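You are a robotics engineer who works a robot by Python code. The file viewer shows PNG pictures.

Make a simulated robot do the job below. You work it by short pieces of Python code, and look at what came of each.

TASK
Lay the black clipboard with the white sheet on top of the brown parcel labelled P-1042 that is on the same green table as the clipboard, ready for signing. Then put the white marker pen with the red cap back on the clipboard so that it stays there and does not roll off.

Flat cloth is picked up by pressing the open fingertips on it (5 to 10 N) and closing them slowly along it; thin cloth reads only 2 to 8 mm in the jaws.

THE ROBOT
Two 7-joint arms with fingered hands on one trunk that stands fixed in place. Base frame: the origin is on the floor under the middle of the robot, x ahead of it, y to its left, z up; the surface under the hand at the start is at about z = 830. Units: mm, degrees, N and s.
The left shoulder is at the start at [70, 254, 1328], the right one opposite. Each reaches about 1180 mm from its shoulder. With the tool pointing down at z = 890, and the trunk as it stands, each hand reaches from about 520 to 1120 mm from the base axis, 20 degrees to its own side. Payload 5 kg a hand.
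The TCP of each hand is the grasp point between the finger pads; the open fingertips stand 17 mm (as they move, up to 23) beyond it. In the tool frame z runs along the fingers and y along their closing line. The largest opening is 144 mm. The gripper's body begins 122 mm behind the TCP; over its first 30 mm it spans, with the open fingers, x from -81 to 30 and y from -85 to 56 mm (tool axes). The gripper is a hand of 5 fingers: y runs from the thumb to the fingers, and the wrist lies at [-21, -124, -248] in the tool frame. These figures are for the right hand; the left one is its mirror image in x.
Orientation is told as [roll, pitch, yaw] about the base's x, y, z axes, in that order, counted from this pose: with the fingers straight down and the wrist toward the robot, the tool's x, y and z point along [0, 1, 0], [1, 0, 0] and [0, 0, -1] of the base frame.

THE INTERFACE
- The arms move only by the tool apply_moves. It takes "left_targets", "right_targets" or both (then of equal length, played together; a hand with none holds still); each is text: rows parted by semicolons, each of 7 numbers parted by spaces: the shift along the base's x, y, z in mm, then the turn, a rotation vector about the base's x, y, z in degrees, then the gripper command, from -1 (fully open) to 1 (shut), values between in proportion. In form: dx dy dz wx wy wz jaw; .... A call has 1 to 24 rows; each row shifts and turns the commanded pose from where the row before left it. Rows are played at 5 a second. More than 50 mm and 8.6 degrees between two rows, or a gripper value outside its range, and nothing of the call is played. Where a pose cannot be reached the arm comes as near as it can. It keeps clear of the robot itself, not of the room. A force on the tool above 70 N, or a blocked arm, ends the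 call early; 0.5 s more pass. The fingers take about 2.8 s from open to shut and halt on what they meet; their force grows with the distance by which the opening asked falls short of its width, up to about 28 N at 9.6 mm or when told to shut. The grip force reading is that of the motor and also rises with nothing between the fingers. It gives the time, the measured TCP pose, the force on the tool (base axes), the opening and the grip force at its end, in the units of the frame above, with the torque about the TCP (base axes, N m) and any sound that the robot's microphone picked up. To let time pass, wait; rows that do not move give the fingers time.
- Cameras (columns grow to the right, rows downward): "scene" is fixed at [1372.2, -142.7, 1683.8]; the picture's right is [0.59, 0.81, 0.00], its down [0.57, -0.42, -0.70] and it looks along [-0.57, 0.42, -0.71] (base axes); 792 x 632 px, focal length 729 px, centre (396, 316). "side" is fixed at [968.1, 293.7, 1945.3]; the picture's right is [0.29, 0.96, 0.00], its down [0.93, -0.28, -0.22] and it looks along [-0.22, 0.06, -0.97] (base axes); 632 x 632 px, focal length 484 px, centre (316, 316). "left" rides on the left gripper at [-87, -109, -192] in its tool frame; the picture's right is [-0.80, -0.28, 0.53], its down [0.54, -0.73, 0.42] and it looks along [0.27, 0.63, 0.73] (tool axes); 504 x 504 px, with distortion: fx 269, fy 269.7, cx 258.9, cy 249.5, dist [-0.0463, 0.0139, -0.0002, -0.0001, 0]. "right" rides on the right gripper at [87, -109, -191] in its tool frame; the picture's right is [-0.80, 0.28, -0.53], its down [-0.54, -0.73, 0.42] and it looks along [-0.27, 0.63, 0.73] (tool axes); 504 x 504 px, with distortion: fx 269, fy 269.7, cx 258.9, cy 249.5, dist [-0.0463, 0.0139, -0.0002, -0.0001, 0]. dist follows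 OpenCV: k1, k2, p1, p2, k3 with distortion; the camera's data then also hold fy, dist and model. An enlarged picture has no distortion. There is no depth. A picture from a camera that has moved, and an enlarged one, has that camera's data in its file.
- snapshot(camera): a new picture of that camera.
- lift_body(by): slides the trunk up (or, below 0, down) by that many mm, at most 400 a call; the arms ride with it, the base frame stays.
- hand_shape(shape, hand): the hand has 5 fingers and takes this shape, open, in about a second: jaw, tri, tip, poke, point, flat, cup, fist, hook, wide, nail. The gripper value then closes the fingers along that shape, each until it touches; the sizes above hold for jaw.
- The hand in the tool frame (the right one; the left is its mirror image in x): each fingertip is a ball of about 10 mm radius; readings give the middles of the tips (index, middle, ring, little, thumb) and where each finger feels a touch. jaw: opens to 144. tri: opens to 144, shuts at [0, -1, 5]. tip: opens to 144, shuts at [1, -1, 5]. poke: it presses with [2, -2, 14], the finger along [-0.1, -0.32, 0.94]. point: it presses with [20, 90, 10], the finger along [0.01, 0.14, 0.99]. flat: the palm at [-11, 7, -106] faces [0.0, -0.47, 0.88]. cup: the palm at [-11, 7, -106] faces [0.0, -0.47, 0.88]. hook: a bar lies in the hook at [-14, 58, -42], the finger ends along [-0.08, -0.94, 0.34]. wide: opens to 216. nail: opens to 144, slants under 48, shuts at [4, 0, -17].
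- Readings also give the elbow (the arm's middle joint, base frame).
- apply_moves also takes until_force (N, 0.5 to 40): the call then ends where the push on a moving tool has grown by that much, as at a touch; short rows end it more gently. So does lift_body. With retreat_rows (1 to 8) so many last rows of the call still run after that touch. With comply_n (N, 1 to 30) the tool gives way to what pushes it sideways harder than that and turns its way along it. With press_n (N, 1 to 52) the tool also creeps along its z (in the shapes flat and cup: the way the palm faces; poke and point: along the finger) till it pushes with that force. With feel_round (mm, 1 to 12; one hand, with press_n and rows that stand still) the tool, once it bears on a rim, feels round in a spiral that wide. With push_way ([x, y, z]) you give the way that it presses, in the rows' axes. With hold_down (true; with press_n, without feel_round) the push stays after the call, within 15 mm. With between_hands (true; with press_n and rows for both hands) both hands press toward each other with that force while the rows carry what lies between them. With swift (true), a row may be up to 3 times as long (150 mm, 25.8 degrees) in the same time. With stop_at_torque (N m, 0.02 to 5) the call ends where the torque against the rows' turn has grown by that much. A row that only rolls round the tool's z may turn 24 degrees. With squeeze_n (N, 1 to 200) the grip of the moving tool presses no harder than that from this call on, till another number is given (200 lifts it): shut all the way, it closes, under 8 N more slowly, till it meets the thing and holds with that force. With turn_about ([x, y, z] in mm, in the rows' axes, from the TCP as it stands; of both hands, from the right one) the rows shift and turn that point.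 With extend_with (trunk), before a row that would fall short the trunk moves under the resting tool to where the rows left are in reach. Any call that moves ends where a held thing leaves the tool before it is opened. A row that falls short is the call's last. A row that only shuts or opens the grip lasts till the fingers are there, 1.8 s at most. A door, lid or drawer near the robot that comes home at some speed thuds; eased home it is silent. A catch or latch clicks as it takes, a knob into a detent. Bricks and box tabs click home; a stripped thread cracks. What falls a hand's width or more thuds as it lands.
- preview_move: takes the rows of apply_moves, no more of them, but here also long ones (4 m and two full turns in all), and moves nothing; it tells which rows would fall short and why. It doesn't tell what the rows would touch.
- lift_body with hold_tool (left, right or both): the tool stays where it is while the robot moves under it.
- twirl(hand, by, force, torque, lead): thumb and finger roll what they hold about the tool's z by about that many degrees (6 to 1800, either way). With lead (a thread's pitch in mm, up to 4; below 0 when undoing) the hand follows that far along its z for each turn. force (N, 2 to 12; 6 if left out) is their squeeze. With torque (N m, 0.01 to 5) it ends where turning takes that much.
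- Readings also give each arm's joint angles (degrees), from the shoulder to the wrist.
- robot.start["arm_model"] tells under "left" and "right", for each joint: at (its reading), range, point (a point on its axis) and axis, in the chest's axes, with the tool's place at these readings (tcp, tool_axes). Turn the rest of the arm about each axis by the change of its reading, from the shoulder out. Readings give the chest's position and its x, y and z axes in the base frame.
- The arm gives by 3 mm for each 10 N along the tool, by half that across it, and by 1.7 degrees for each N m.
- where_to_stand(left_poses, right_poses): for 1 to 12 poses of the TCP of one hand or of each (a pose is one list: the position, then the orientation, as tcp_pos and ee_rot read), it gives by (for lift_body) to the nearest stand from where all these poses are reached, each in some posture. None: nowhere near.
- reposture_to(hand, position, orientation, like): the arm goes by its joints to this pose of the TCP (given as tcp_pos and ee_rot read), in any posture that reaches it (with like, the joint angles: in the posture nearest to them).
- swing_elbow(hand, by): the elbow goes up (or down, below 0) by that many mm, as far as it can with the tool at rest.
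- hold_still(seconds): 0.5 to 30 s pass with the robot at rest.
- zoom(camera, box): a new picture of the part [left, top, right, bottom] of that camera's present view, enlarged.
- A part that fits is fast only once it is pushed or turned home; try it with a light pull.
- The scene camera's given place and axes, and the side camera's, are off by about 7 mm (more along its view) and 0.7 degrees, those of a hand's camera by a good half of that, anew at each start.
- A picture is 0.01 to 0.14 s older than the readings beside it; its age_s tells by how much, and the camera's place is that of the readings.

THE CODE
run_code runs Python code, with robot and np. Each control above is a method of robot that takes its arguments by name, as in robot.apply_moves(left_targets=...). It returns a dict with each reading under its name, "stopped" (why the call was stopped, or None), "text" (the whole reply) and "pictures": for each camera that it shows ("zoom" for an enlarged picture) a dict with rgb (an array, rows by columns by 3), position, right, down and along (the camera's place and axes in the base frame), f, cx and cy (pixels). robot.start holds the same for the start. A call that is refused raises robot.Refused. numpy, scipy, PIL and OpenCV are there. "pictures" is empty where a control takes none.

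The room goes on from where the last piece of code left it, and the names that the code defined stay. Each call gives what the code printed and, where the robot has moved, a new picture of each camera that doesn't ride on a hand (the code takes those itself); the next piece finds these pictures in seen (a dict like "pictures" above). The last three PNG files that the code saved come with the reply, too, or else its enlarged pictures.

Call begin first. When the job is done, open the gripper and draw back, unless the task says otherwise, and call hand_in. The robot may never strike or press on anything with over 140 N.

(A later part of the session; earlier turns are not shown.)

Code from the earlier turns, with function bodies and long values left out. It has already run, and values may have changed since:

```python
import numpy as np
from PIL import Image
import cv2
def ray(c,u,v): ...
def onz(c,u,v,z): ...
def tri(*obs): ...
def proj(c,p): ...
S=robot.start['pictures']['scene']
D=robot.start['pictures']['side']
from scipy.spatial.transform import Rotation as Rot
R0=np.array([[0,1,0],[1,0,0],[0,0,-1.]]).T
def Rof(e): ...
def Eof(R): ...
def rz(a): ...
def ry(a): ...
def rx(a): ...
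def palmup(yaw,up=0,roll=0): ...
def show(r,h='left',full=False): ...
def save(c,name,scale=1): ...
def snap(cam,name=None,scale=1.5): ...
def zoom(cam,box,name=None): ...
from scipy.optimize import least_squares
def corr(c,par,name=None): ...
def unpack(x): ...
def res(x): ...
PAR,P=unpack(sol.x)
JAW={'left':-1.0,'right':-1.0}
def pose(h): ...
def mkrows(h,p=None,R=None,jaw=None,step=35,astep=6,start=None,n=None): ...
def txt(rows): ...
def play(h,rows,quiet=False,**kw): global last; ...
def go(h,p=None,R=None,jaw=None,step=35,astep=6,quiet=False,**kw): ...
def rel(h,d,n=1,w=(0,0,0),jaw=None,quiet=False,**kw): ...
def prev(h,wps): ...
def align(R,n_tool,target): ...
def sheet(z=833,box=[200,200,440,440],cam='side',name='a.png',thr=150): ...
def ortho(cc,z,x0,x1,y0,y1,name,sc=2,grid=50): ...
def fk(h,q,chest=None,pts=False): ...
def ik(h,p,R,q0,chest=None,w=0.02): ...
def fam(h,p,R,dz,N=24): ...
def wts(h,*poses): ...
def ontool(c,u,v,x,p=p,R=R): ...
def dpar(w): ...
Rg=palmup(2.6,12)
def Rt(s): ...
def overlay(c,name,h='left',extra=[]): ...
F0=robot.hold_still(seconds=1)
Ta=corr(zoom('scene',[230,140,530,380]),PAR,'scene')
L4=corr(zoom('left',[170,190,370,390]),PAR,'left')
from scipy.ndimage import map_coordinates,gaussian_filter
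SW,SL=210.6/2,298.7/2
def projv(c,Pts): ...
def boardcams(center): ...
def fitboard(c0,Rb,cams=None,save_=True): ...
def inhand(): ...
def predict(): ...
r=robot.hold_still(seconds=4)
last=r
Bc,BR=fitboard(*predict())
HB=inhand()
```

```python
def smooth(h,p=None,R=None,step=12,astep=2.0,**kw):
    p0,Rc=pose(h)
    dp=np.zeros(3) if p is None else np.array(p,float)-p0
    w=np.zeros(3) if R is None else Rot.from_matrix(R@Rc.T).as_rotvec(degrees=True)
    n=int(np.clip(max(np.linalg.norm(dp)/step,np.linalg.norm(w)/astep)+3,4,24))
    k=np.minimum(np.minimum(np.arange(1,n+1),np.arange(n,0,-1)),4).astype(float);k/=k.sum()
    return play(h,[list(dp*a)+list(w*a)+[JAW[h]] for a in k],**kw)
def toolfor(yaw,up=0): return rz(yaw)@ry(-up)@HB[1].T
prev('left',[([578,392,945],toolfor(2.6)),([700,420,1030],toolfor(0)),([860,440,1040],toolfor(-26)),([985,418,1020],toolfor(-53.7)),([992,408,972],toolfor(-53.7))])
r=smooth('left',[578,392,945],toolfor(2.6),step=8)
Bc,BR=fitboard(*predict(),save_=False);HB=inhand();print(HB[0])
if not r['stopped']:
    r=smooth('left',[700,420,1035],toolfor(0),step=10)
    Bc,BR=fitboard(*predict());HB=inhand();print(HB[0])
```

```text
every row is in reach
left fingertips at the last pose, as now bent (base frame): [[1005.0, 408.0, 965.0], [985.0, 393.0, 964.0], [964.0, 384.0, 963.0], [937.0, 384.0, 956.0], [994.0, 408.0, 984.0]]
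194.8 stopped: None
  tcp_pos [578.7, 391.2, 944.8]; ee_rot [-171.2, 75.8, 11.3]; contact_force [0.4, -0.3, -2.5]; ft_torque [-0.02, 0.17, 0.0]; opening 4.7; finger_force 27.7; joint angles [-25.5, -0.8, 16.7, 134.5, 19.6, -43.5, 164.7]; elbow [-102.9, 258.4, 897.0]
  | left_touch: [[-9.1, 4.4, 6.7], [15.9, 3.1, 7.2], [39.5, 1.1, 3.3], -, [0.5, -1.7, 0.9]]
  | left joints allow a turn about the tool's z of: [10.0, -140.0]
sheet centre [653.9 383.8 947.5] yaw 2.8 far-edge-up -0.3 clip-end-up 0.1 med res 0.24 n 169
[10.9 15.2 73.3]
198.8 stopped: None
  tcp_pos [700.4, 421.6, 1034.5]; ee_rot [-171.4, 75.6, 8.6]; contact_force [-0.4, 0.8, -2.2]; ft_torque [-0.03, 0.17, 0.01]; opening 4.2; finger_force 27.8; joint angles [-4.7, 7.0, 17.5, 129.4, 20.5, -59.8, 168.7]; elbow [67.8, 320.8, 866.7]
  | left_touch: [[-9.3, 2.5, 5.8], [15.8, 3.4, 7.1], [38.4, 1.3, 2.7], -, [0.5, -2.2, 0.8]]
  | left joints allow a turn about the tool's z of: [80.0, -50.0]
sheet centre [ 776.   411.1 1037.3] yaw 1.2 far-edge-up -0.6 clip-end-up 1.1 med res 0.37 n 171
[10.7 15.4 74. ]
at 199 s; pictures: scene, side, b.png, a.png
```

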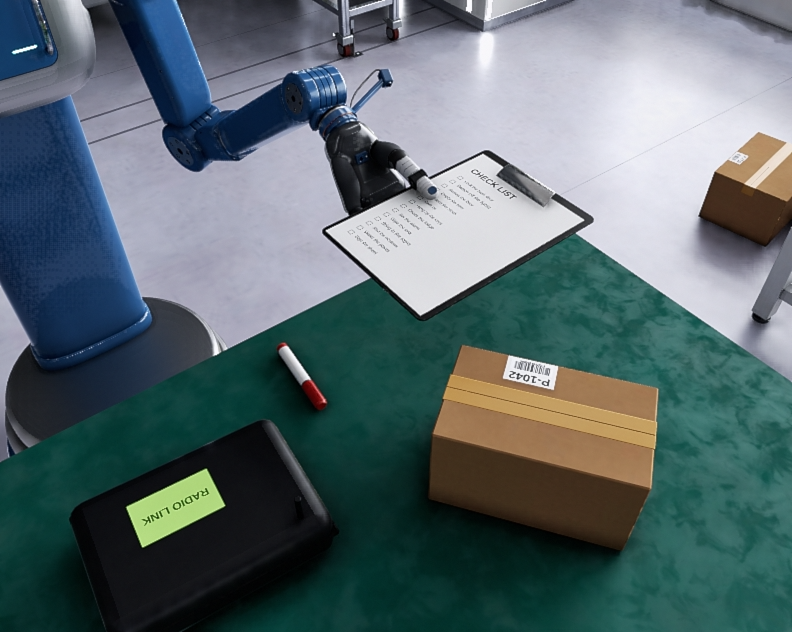

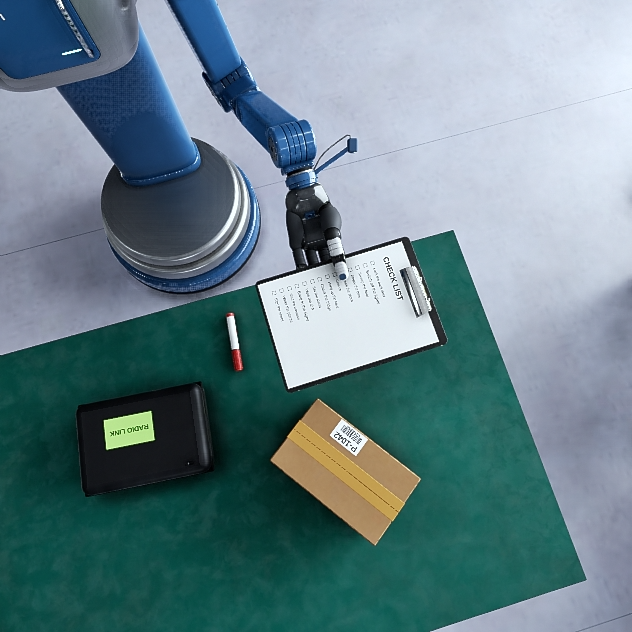

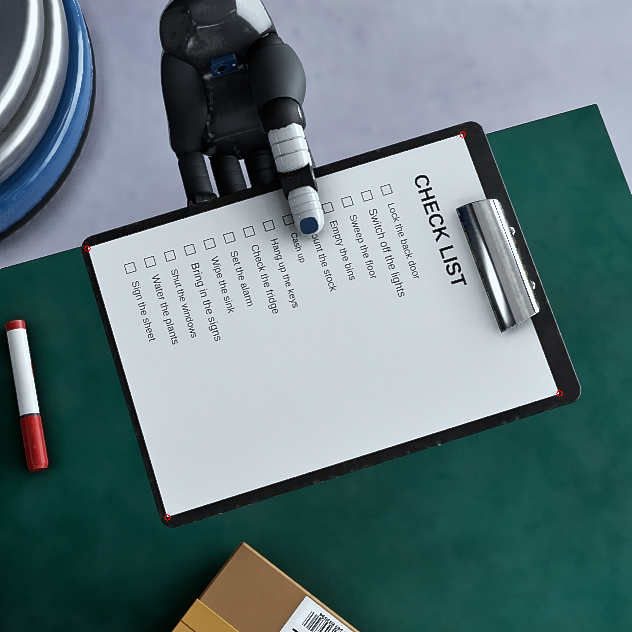

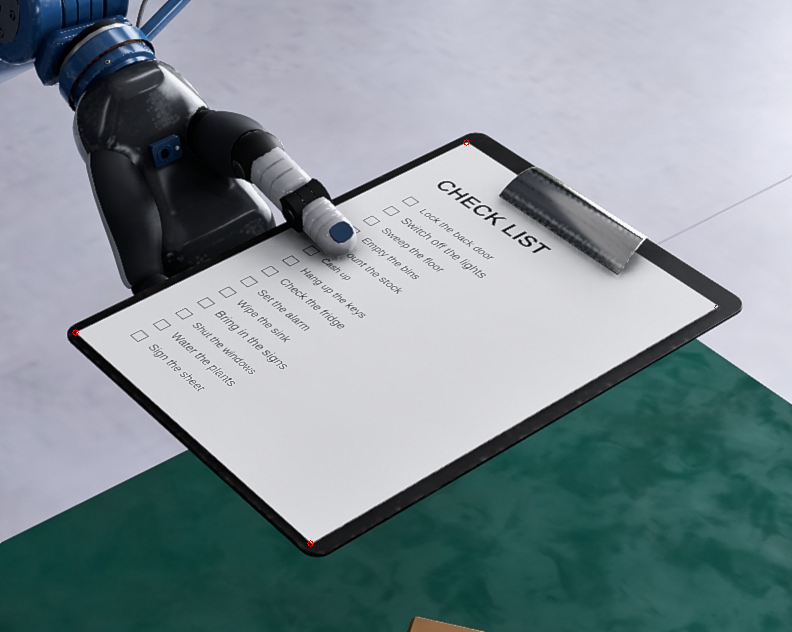

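```python
r=smooth('left',[850,440,1035],toolfor(-22),step=10,astep=1.6)
if not r['stopped']:
    r=smooth('left',[985,424,1015],toolfor(-53.7),step=10,astep=1.6)
Bc,BR=fitboard(*predict());HB=inhand();print(HB[0],last['chest position'])
L5=corr(snap('left'),PAR,'left')
```

```text
203.4 stopped: None
  tcp_pos [851.0, 438.8, 1035.9]; ee_rot [-175.9, 75.4, -19.3]; contact_force [0.0, -0.2, -1.8]; ft_torque [0.06, 0.16, 0.03]; opening 4.2; finger_force 28.3; joint angles [14.0, 19.0, 17.7, 100.7, 54.4, -63.0, 142.3]; elbow [210.9, 419.4, 911.5]
  | left_touch: [[-8.3, 3.7, 5.6], [15.2, 3.2, 6.5], [38.1, 2.2, 2.6], -, [-0.2, -3.3, 0.4]]
  | left joints allow a turn about the tool's z of: [360.0, -110.0]
208.4 stopped: None
  tcp_pos [984.7, 424.6, 1013.4]; ee_rot [-176.4, 75.0, -51.1]; contact_force [-0.4, 0.0, -2.2]; ft_torque [0.16, 0.09, -0.04]; opening 5.6; finger_force 27.7; joint angles [48.0, 25.1, 7.6, 42.7, 77.4, -79.9, 97.9]; elbow [408.5, 455.8, 1075.2]
  | left_touch: [[-9.9, 3.8, 5.9], [15.3, 2.7, 5.9], [38.8, 3.4, 3.0], -, [-1.4, -2.0, 0.8]]
  | left joints allow a turn about the tool's z of: [120.0, -10.0]
sheet centre [1020.5  360.7 1017.2] yaw -53.0 far-edge-up -0.6 clip-end-up 0.5 med res 0.46 n 171
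[ 7.8 15.1 71.4] [8.3, -1.0, 1330.4]
at 208 s; pictures: scene, side, b.png, a.png, left.png
```

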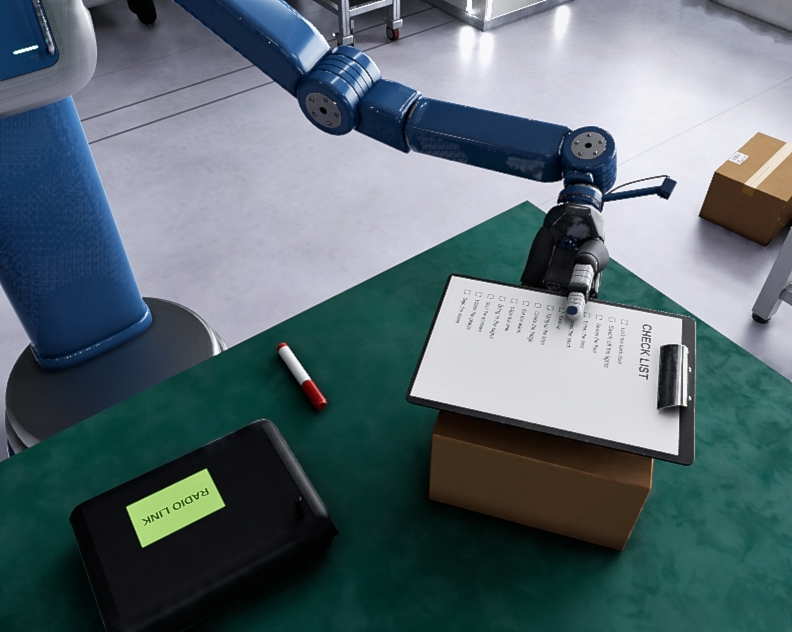

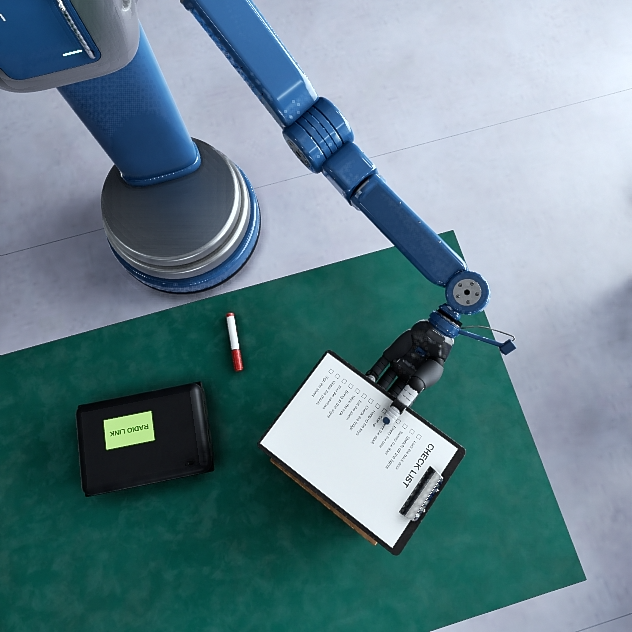

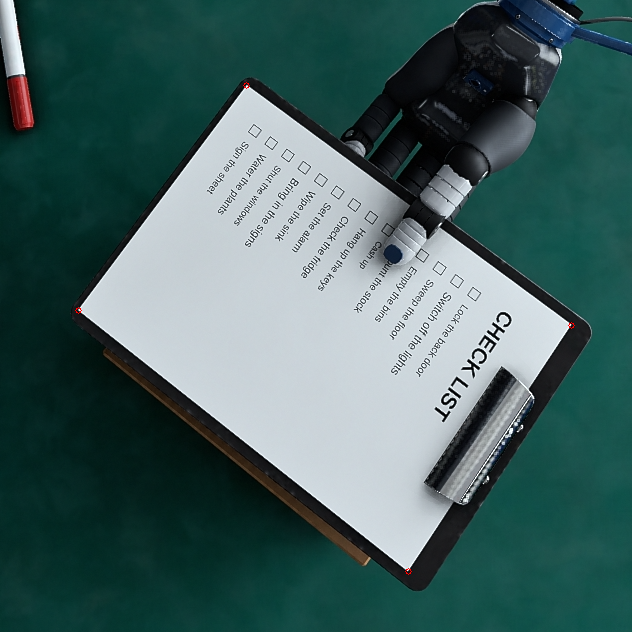

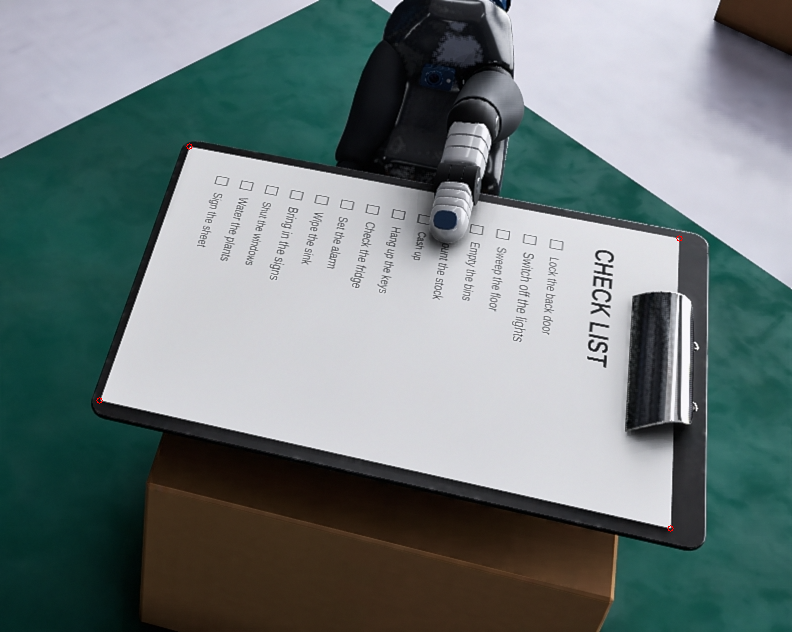

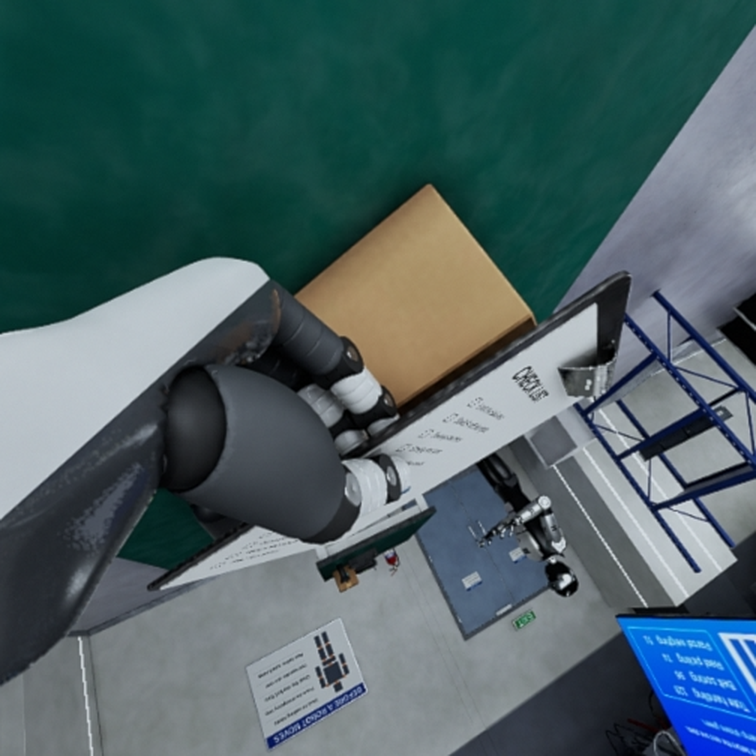

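```python
dd=np.array([0.592,-0.806,0]);ee=np.array([0.806,0.592,0]);PC=np.array([1057,326,973.5])
for w in (onz(L5,536/1.5,320/1.5,973.5),onz(L5,429/1.5,184/1.5,830),onz(L5,296/1.5,292/1.5,830)): print(w,(w-PC)@dd,(w-PC)@ee)
tgt=PC-dd*104+ee*0;tgt[2]=984
prev('left',[(tgt,toolfor(-53.7)),(tgt-[0,0,16],toolfor(-53.7))])
r=smooth('left',tgt,toolfor(-53.7),step=5)
p,R=pose('left');print([((p+R@np.array(t))-PC)@dd for t in last['left_fingertips']])
Bc,BR=fitboard(*predict(),save_=False)
r=rel('left',[0,0,-16],n=16,until_force=2)
r=robot.hold_still(seconds=1);last=r;show(r)
Bc,BR=fitboard(*predict());print((Bc-PC)@dd,(Bc-PC)@ee)
L5=corr(snap('left'),PAR,'left')
```

```text
[1113.4  453.6  973.5] -69.47814575011891 120.96970346980999
[1107.8  459.6  830. ] -77.63900637622307 120.03708165444927
[990.1 377.1 830. ] -80.81507892794421 -23.703841360532795
every row is in reach
left fingertips at the last pose, as now bent (base frame): [[1008.0, 410.0, 962.0], [989.0, 394.0, 960.0], [966.0, 384.0, 960.0], [939.0, 385.0, 954.0], [997.0, 409.0, 980.0]]
211.2 stopped: None
  tcp_pos [995.3, 409.3, 985.4]; ee_rot [-178.0, 74.4, -53.1]; contact_force [-0.3, 0.2, -1.8]; ft_torque [0.13, 0.12, 0.03]; opening 4.9; finger_force 27.5; joint angles [50.4, 23.6, 7.4, 35.3, 77.3, -78.4, 92.6]; elbow [420.2, 442.6, 1085.7]
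  | left_touch: [[-9.6, 3.0, 6.6], [15.5, 3.0, 7.6], [38.3, 0.8, 2.6], -, [-0.9, -3.4, 1.2]]
  | left joints allow a turn about the tool's z of: [110.0, 0.0]
[np.float64(-97.11352265410319), np.float64(-96.63803926870061), np.float64(-101.16576361710558), np.float64(-118.30523410715091), np.float64(-103.48164043452255)]
sheet centre [1029.6  344.7  988. ] yaw -54.3 far-edge-up -0.4 clip-end-up -0.5 med res 0.27 n 171
214.2 stopped: stopped in row 12 (left hand): the force on the tool changed by as much as was asked; the commanded pose now lies on the row's line, as far along as the tool got
  tcp_pos [996.3, 409.6, 975.3]; ee_rot [-177.3, 74.2, -52.5]; contact_force [-0.8, 1.2, -0.8]; ft_torque [0.14, -0.02, 0.02]; opening 5.0; finger_force 28.0; joint angles [50.9, 23.4, 7.6, 32.9, 77.4, -78.0, 90.5]; elbow [421.8, 443.9, 1086.9]
  | left_touch: [[-9.1, 3.5, 6.0], [15.1, 3.0, 7.4], [38.9, 0.6, 1.8], -, [-0.7, -2.8, 1.5]]
  | left joints allow a turn about the tool's z of: [110.0, 0.0]
  | stopped in row 12 (left hand): the force on the tool changed by as much as was asked; the commanded pose now lies on the row's line, as far along as the tool got
215.2 stopped: None
  tcp_pos [995.9, 409.8, 975.2]; ee_rot [-177.3, 74.2, -52.3]; contact_force [0.1, 0.8, -1.4]; ft_torque [0.13, -0.01, 0.07]; opening 5.0; finger_force 27.5; joint angles [50.8, 23.4, 7.6, 33.2, 77.5, -78.0, 90.6]; elbow [420.7, 446.8, 1085.5]
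  | left_touch: [[-7.4, 3.0, 5.9], [15.4, 2.9, 6.9], [38.9, 1.7, 1.5], -, [-0.2, -3.3, 1.3]]
sheet centre [1028.1  343.9  980.1] yaw -54.6 far-edge-up 1.1 clip-end-up 0.1 med res 0.26 n 171
-31.570339689633546 -12.732062105555
at 215 s; pictures: scene, side, b.png, a.png, left.png
```

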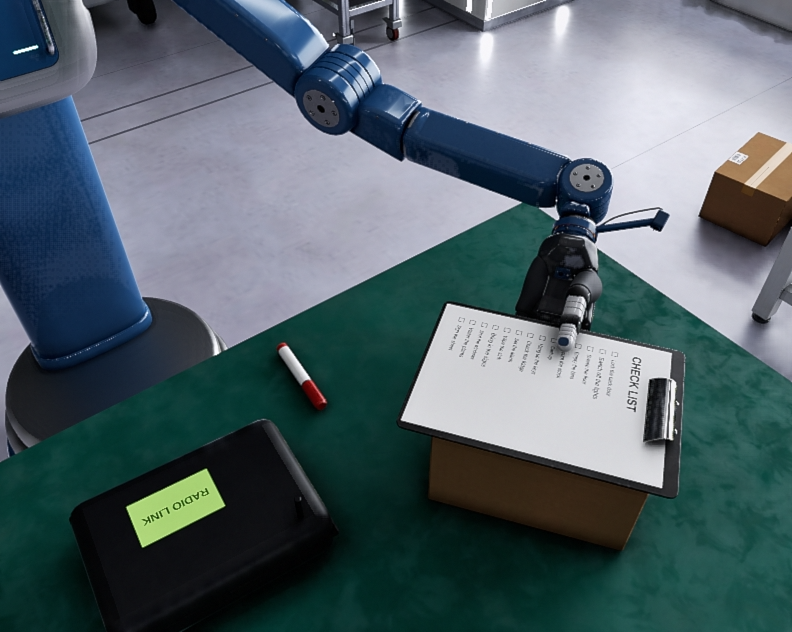

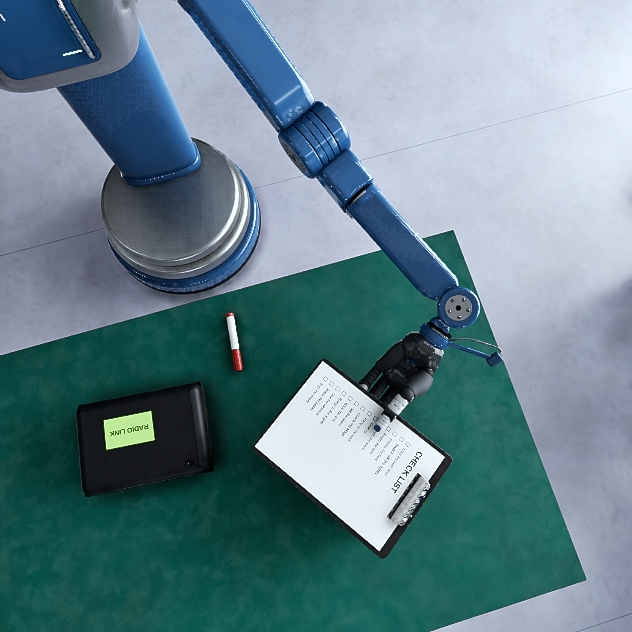

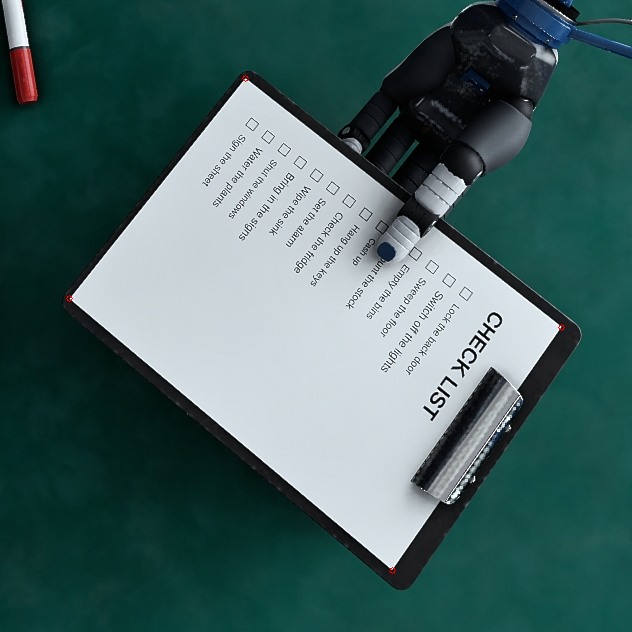

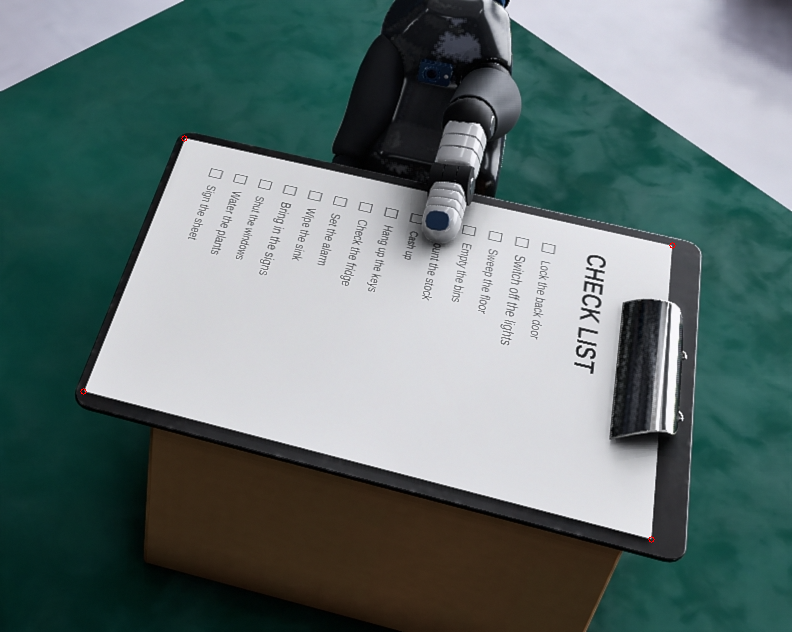

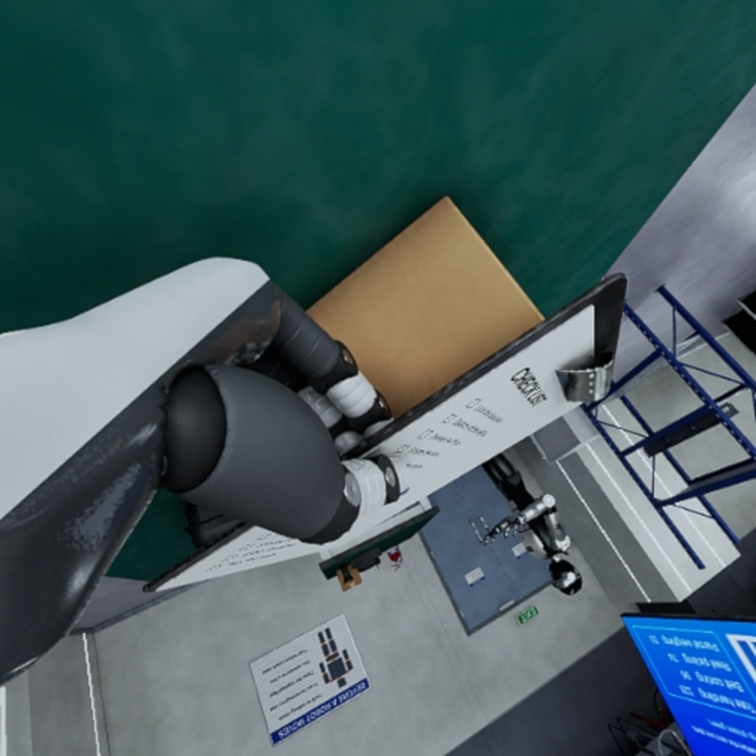

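```python
for j in [0.95,0.88,0.8,0.68]:
    r=rel('left',[0,0,0],n=2,jaw=j,quiet=True);print(j,r['stopped'],r['left_opening'],r['left_finger_force'],r.get('left_touch'),r['left_contact_force'])
Bc,BR=fitboard(Bc,BR);print((Bc-PC)@dd,(Bc-PC)@ee)
L5=corr(snap('left'),PAR,'left')
```

```text
0.95 None 4.8 4.9 [[-8.2, 3.3, 7.7], [15.4, 3.0, 7.9], [38.1, 1.0, 2.5], None, [-0.1, -3.0, 0.1]] [-0.5, -0.4, -0.2]
0.88 None 6.9 0.0 [[-7.4, 2.5, 7.5], None, None, None, None] [-0.5, -0.6, 0.4]
0.8 None 14.5 0.0 None [-0.1, 0.1, -0.1]
0.68 None 21.3 0.2 None [-0.6, -0.1, 0.3]
sheet centre [1028.8  343.1  979. ] yaw -54.5 far-edge-up -0.3 clip-end-up 0.1 med res 0.27 n 171
-30.439099425633092 -12.6201279671904
at 219 s; pictures: scene, side, b.png, a.png, left.png
```

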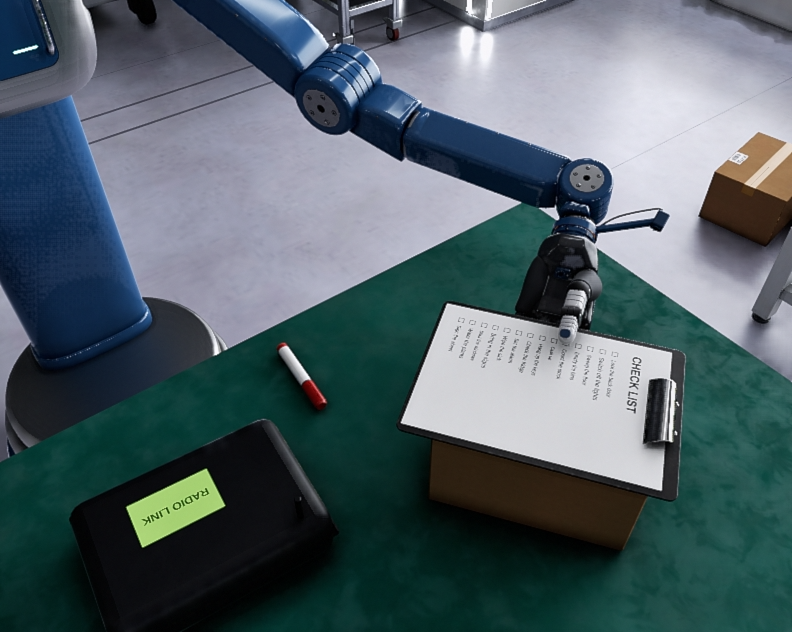

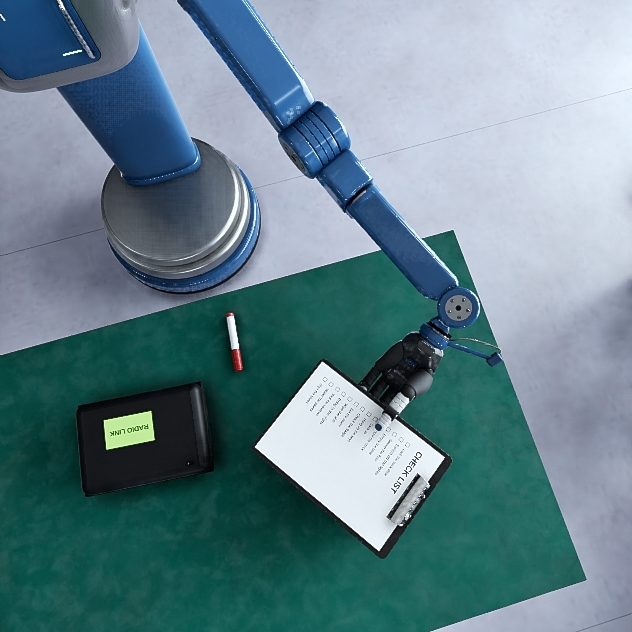

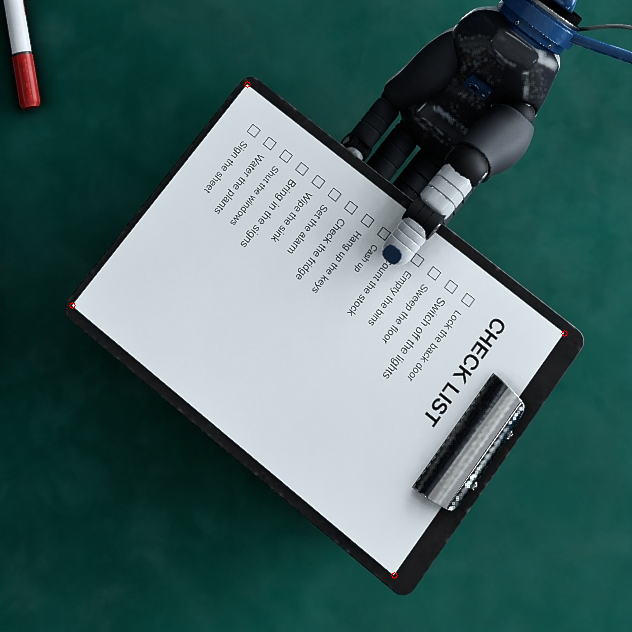

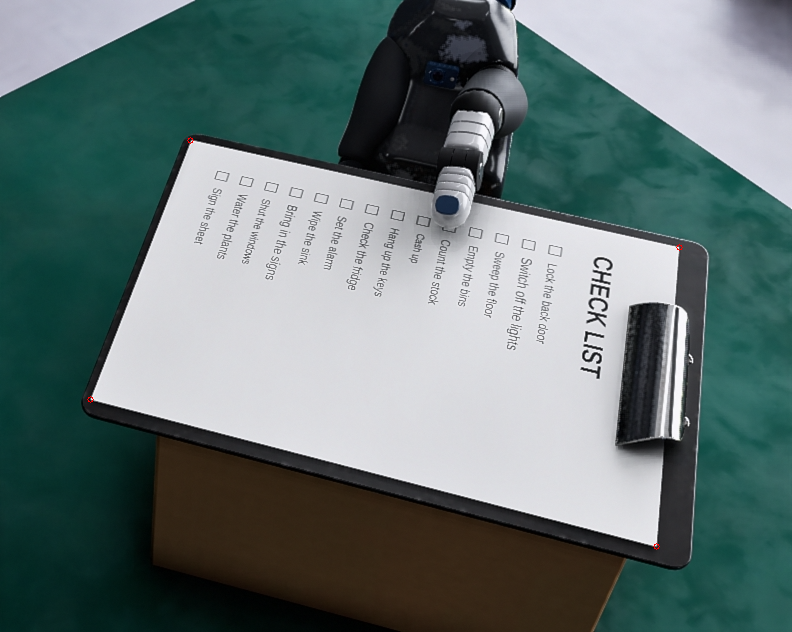

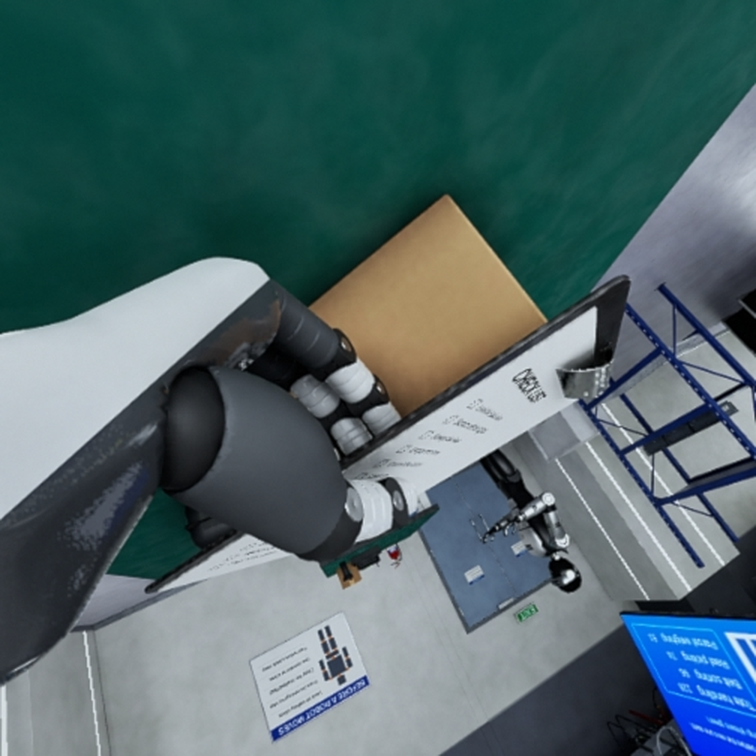

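```python
r=rel('left',-dd*26,n=7,until_force=3)
r=rel('left',[0,0,0],n=2,jaw=0.86,squeeze_n=6,quiet=True)
r=rel('left',[0,0,0],n=4,jaw=1,squeeze_n=6)
Bc,BR=fitboard(Bc,BR,save_=False);print((Bc-PC)@dd,(Bc-PC)@ee)
r=rel('left',dd*28+ee*3,n=14,until_force=5)
Bc,BR=fitboard(Bc+dd*26,BR);print((Bc-PC)@dd,(Bc-PC)@ee)
```

```text
220.8 stopped: None
  tcp_pos [980.7, 430.7, 975.9]; ee_rot [-177.8, 73.9, -52.9]; contact_force [0.2, 0.0, -0.2]; ft_torque [0.0, 0.0, -0.01]; opening 21.3; finger_force 0.0; joint angles [49.2, 24.8, 8.6, 34.9, 78.2, -79.7, 90.9]; elbow [415.2, 453.5, 1083.2]
  | left joints allow a turn about the tool's z of: [110.0, 0.0]
223.2 stopped: None
  tcp_pos [980.2, 429.3, 975.2]; ee_rot [-177.1, 74.1, -52.4]; contact_force [0.0, -1.3, 0.1]; ft_torque [0.09, -0.03, 0.02]; opening 2.5; finger_force 6.5; joint angles [49.2, 24.8, 8.6, 35.0, 78.2, -79.6, 90.8]; elbow [415.2, 453.5, 1083.2]
  | left_touch: [[-9.6, 3.2, 6.4], [15.9, 3.6, 7.9], [38.8, 1.1, 3.0], -, [0.1, -2.4, 2.2]]
  | left joints allow a turn about the tool's z of: [110.0, 0.0]
sheet centre [1028.7  343.   979. ] yaw -54.3 far-edge-up -0.3 clip-end-up 0.1 med res 0.26 n 172
-30.513111505420774 -12.752150610880356
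226.3 stopped: None
  tcp_pos [1000.4, 408.0, 974.7]; ee_rot [-177.3, 74.1, -52.5]; contact_force [-0.1, 0.2, -0.3]; ft_torque [0.07, -0.06, 0.04]; opening 1.8; finger_force 6.1; joint angles [52.3, 23.2, 7.8, 30.5, 77.1, -77.8, 89.2]; elbow [430.5, 442.2, 1097.7]
  | left_touch: [[-9.3, 1.8, 8.1], [15.7, 2.5, 8.3], [39.4, -0.4, 3.6], -, [-0.1, -3.6, 1.6]]
  | left joints allow a turn about the tool's z of: [100.0, 0.0]
sheet centre [1050.4  323.2  979. ] yaw -52.8 far-edge-up -0.3 clip-end-up 0.1 med res 0.39 n 172
-1.617872659871847 -6.978879671652685
at 226 s; pictures: scene, side, b.png, a.png
```

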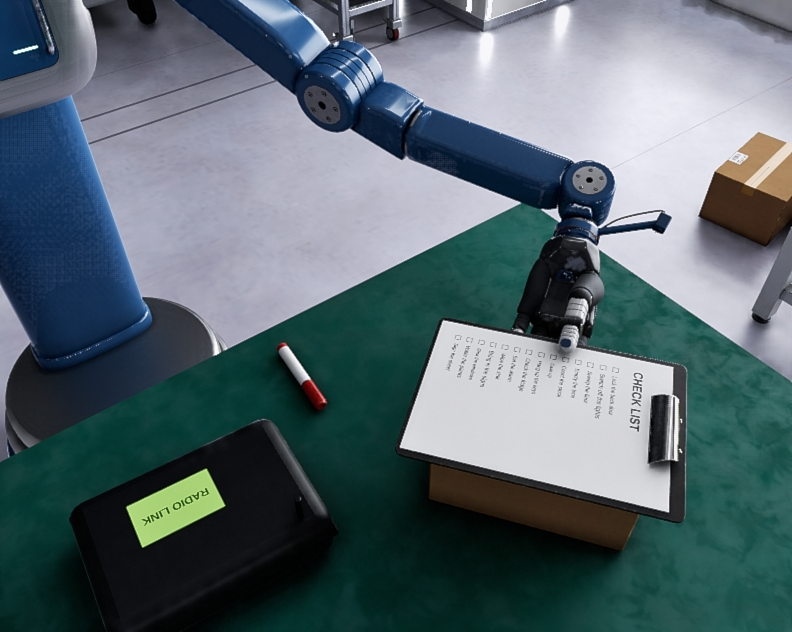

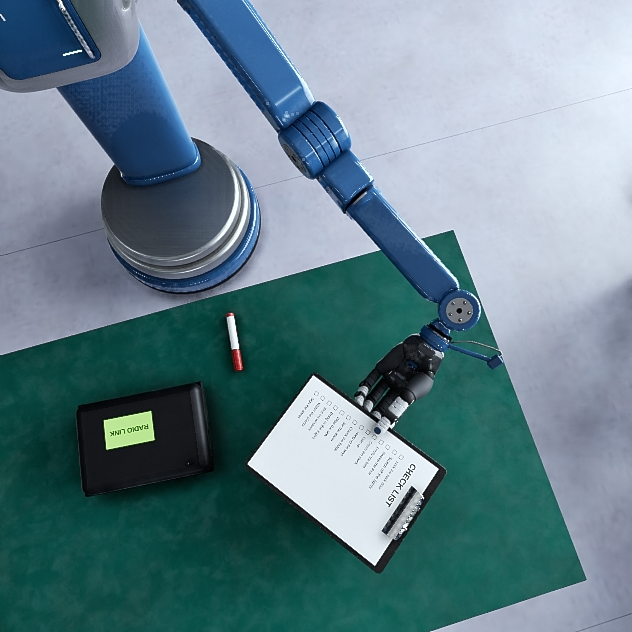

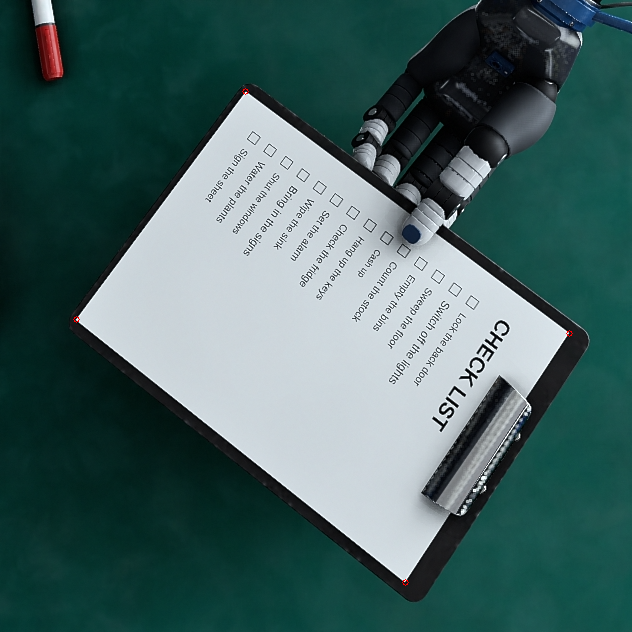

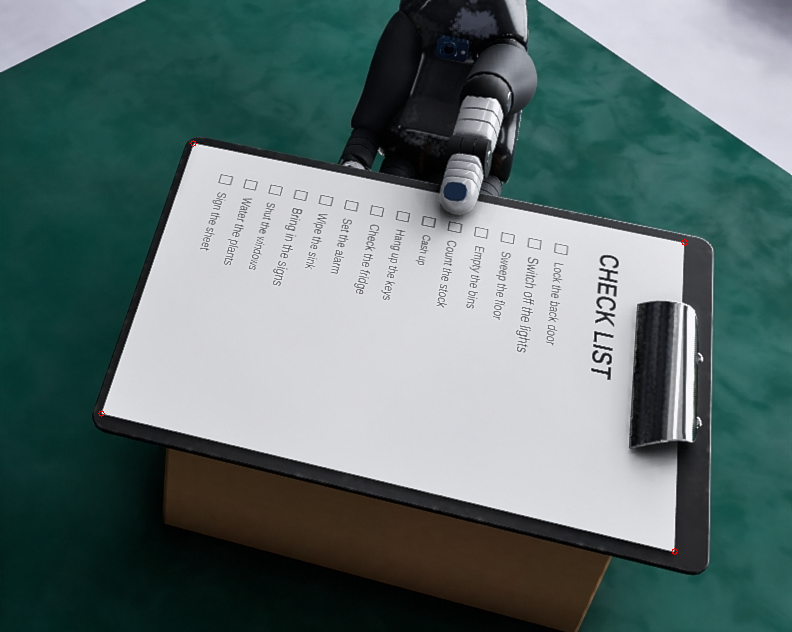

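```python
for j in [0.88,0.78,0.66]:
    r=rel('left',[0,0,0],n=2,jaw=j,quiet=True)
print(r['left_opening'],r.get('left_touch'))
r=rel('left',-dd*40-ee*8,n=8,until_force=3)
r=rel('left',-dd*45-ee*30+[0,0,10],n=6)
Bc,BR=fitboard(Bc,BR,save_=False);print((Bc-PC)@dd,(Bc-PC)@ee)
back=[([820,490,1030],palmup(-28,12)),([690,500,1040],Rg),([690,500,1050],Rt(.75)),([680,520,1070],Rt(.5)),([660,520,1080],Rt(.25)),([660,480,1080],R0)]
prev('left',back)
for p_,R_ in back:
    r=go('left',p_,R_,step=25,astep=5,quiet=True)
    if r['stopped']:break
show(r)
```

```text
22.8 None
231.3 stopped: None
  tcp_pos [970.3, 436.7, 975.6]; ee_rot [-177.8, 74.2, -52.9]; contact_force [-1.5, -0.4, 0.3]; ft_torque [-0.01, 0.02, 0.01]; opening 22.9; finger_force 0.0; joint angles [47.1, 25.2, 9.6, 38.2, 78.3, -80.5, 92.3]; elbow [403.8, 458.1, 1072.5]
  | left joints allow a turn about the tool's z of: [110.0, -10.0]
233.6 stopped: None
  tcp_pos [919.7, 454.1, 987.1]; ee_rot [-178.0, 74.2, -53.4]; contact_force [-0.2, 0.4, -0.3]; ft_torque [0.0, 0.03, 0.02]; opening 22.9; finger_force 0.1; joint angles [38.4, 26.9, 12.5, 52.3, 80.2, -83.7, 98.6]; elbow [355.2, 473.2, 1030.0]
  | left joints allow a turn about the tool's z of: [130.0, -20.0]
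sheet centre [1050.5  323.1  979. ] yaw -52.8 far-edge-up -0.3 clip-end-up 0.1 med res 0.49 n 176
-1.5148993611817818 -6.973722609093334
every row is in reach
left fingertips at the last pose, as now bent (base frame): [[681.0, 472.0, 1072.0], [681.0, 497.0, 1072.0], [682.0, 520.0, 1078.0], [684.0, 542.0, 1095.0], [636.0, 482.0, 1075.0]]
248.4 stopped: None
  tcp_pos [659.6, 480.6, 1079.8]; ee_rot [0.2, 0.0, -0.7]; contact_force [0.5, -0.1, 0.4]; ft_torque [-0.02, 0.0, 0.02]; opening 22.9; finger_force 0.0; joint angles [25.1, 72.8, -15.2, 118.4, 61.1, -75.0, 32.0]; elbow [161.2, 700.1, 1215.8]
  | left joints allow a turn about the tool's z of: [200.0, -130.0]
at 248 s; pictures: scene, side, 301_zoom.png, 302_zoom.png
```

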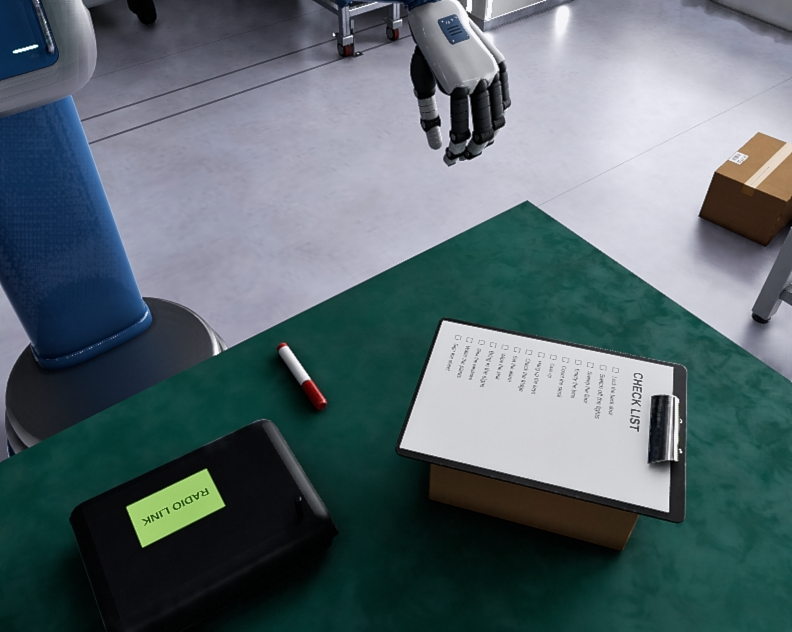

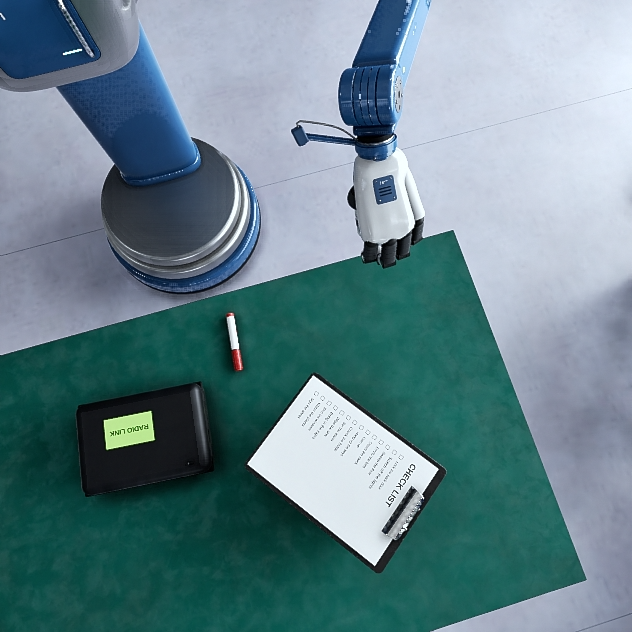

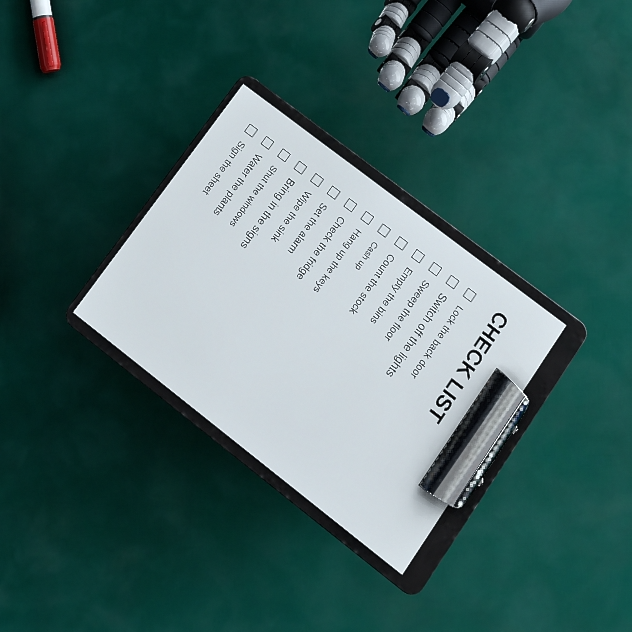

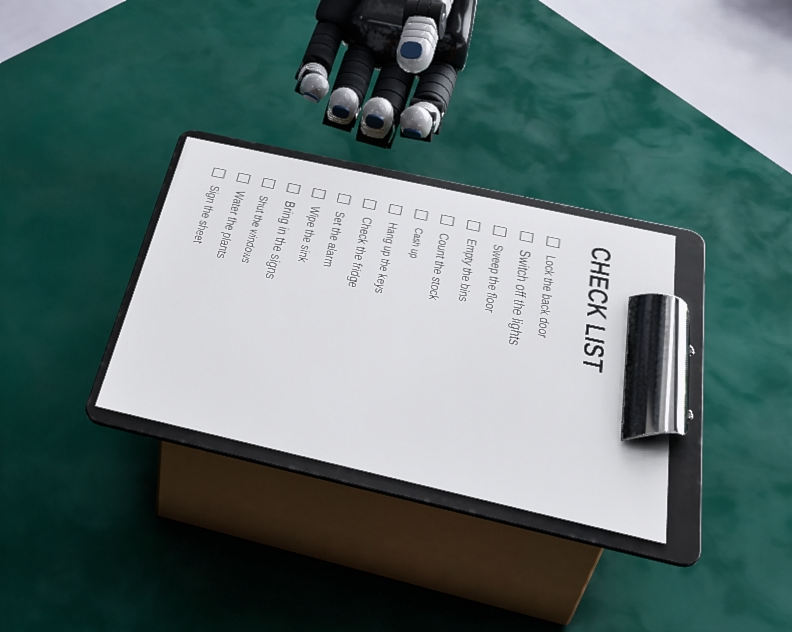

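```python
Rn=Rof([0,0,-94.5]);Rl=Rof([0,0,37])
pl=PC-ee*35;pl[2]=974
prev('left',[([720,200,1000],Rn),([734,163,826],Rn),([734,163,900],Rn),([760,250,900],Rof([0,0,-30])),([760,260,1020],Rl),(pl+[0,0,40],Rl),(pl,Rl)])
r=robot.hand_shape(shape='nail',hand='left');last=r;JAW['left']=-1
go('left',[720,210,1000],Rn,jaw=0.55,squeeze_n=200,quiet=True)
go('left',[733,164,865],Rn,step=15)
p,R=pose('left');T=np.array(last['left_fingertips']);print(T,p+R@T[0],p+R@T[4])
Lc=corr(zoom('left',[175,220,375,420]),PAR,'left');overlay(Lc,'c.png')
Ta=corr(zoom('scene',[170,250,420,450]),PAR,'scene');overlay(Ta,'a.png')
```

```text
every row is in reach
left fingertips at the last pose, as now bent (base frame): [[1052.0, 312.0, 968.0], [1037.0, 331.0, 968.0], [1024.0, 350.0, 974.0], [1012.0, 369.0, 991.0], [1011.0, 291.0, 970.0]]
256.3 stopped: None
  tcp_pos [732.1, 162.6, 866.4]; ee_rot [0.2, -0.2, -94.5]; contact_force [-0.3, 0.3, 0.9]; ft_torque [0.0, 0.0, 0.02]; opening 29.3; finger_force 0.0; joint angles [44.3, 32.0, -41.9, 83.1, 82.7, -83.5, -62.7]; elbow [374.2, 478.8, 1057.4]
  | left joints allow a turn about the tool's z of: [120.0, -150.0]
[[ -3.1  26.9 -16.1]
 [ 13.1  -5.6 -66.9]
 [ 34.5 -10.2 -79.6]
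 [ 51.7 -10.7 -88. ]
 [ -2.9 -26.4 -17.6]] [726.8 136.1 882.6] [731.2 189.2 883.9]
at 256 s; pictures: scene, side, c.png, a.png
```

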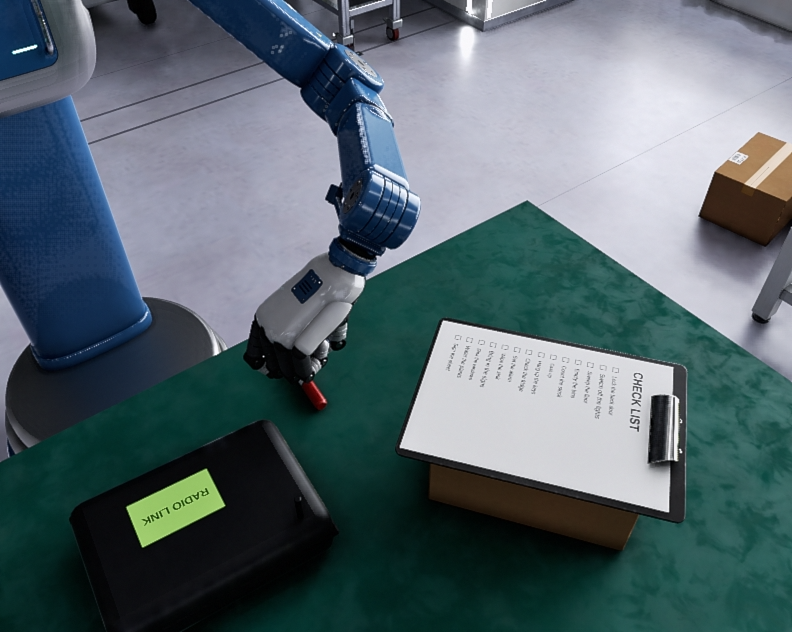

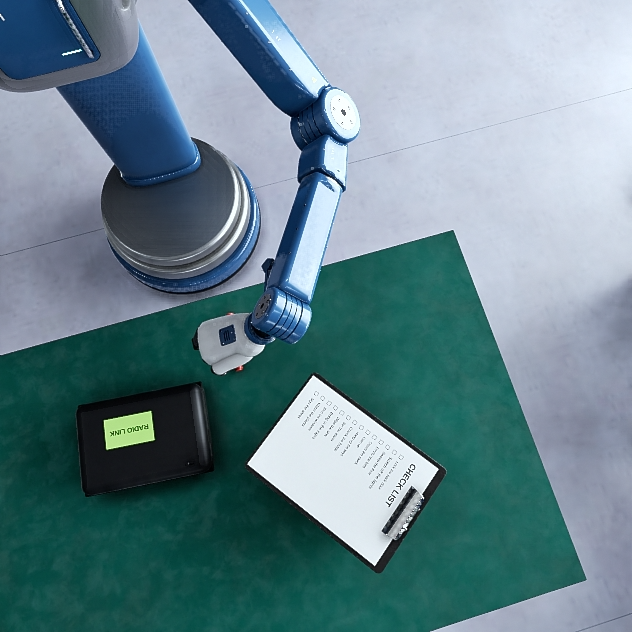

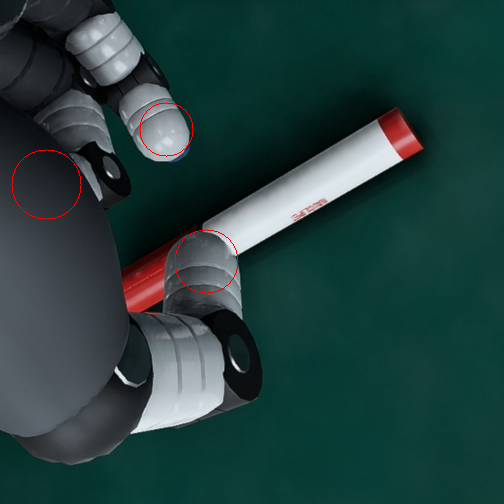

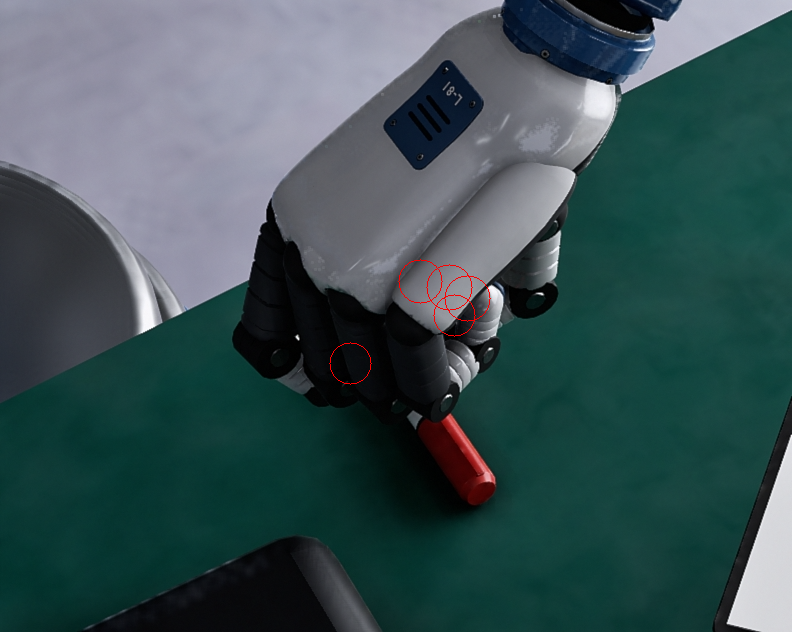

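```python
a=onz(Lc,409+3,128-1,839);b=onz(Lc,222+3,239-1,839);print(a,b,onz(Ta,482,490,839),onz(Ta,432,424,839))
u=(b-a)/np.linalg.norm(b-a);g=a+u*74;print(g,np.degrees(np.arctan2(u[1],u[0])))
```

```text
[657.6 168.6 839. ] [740.4 161.6 839. ] [794.  160.5 839. ] [747.2 162.6 839. ]
[731.3 162.4 839. ] -4.779886260368368
at 256 s; pictures: none, as the robot has not moved
```

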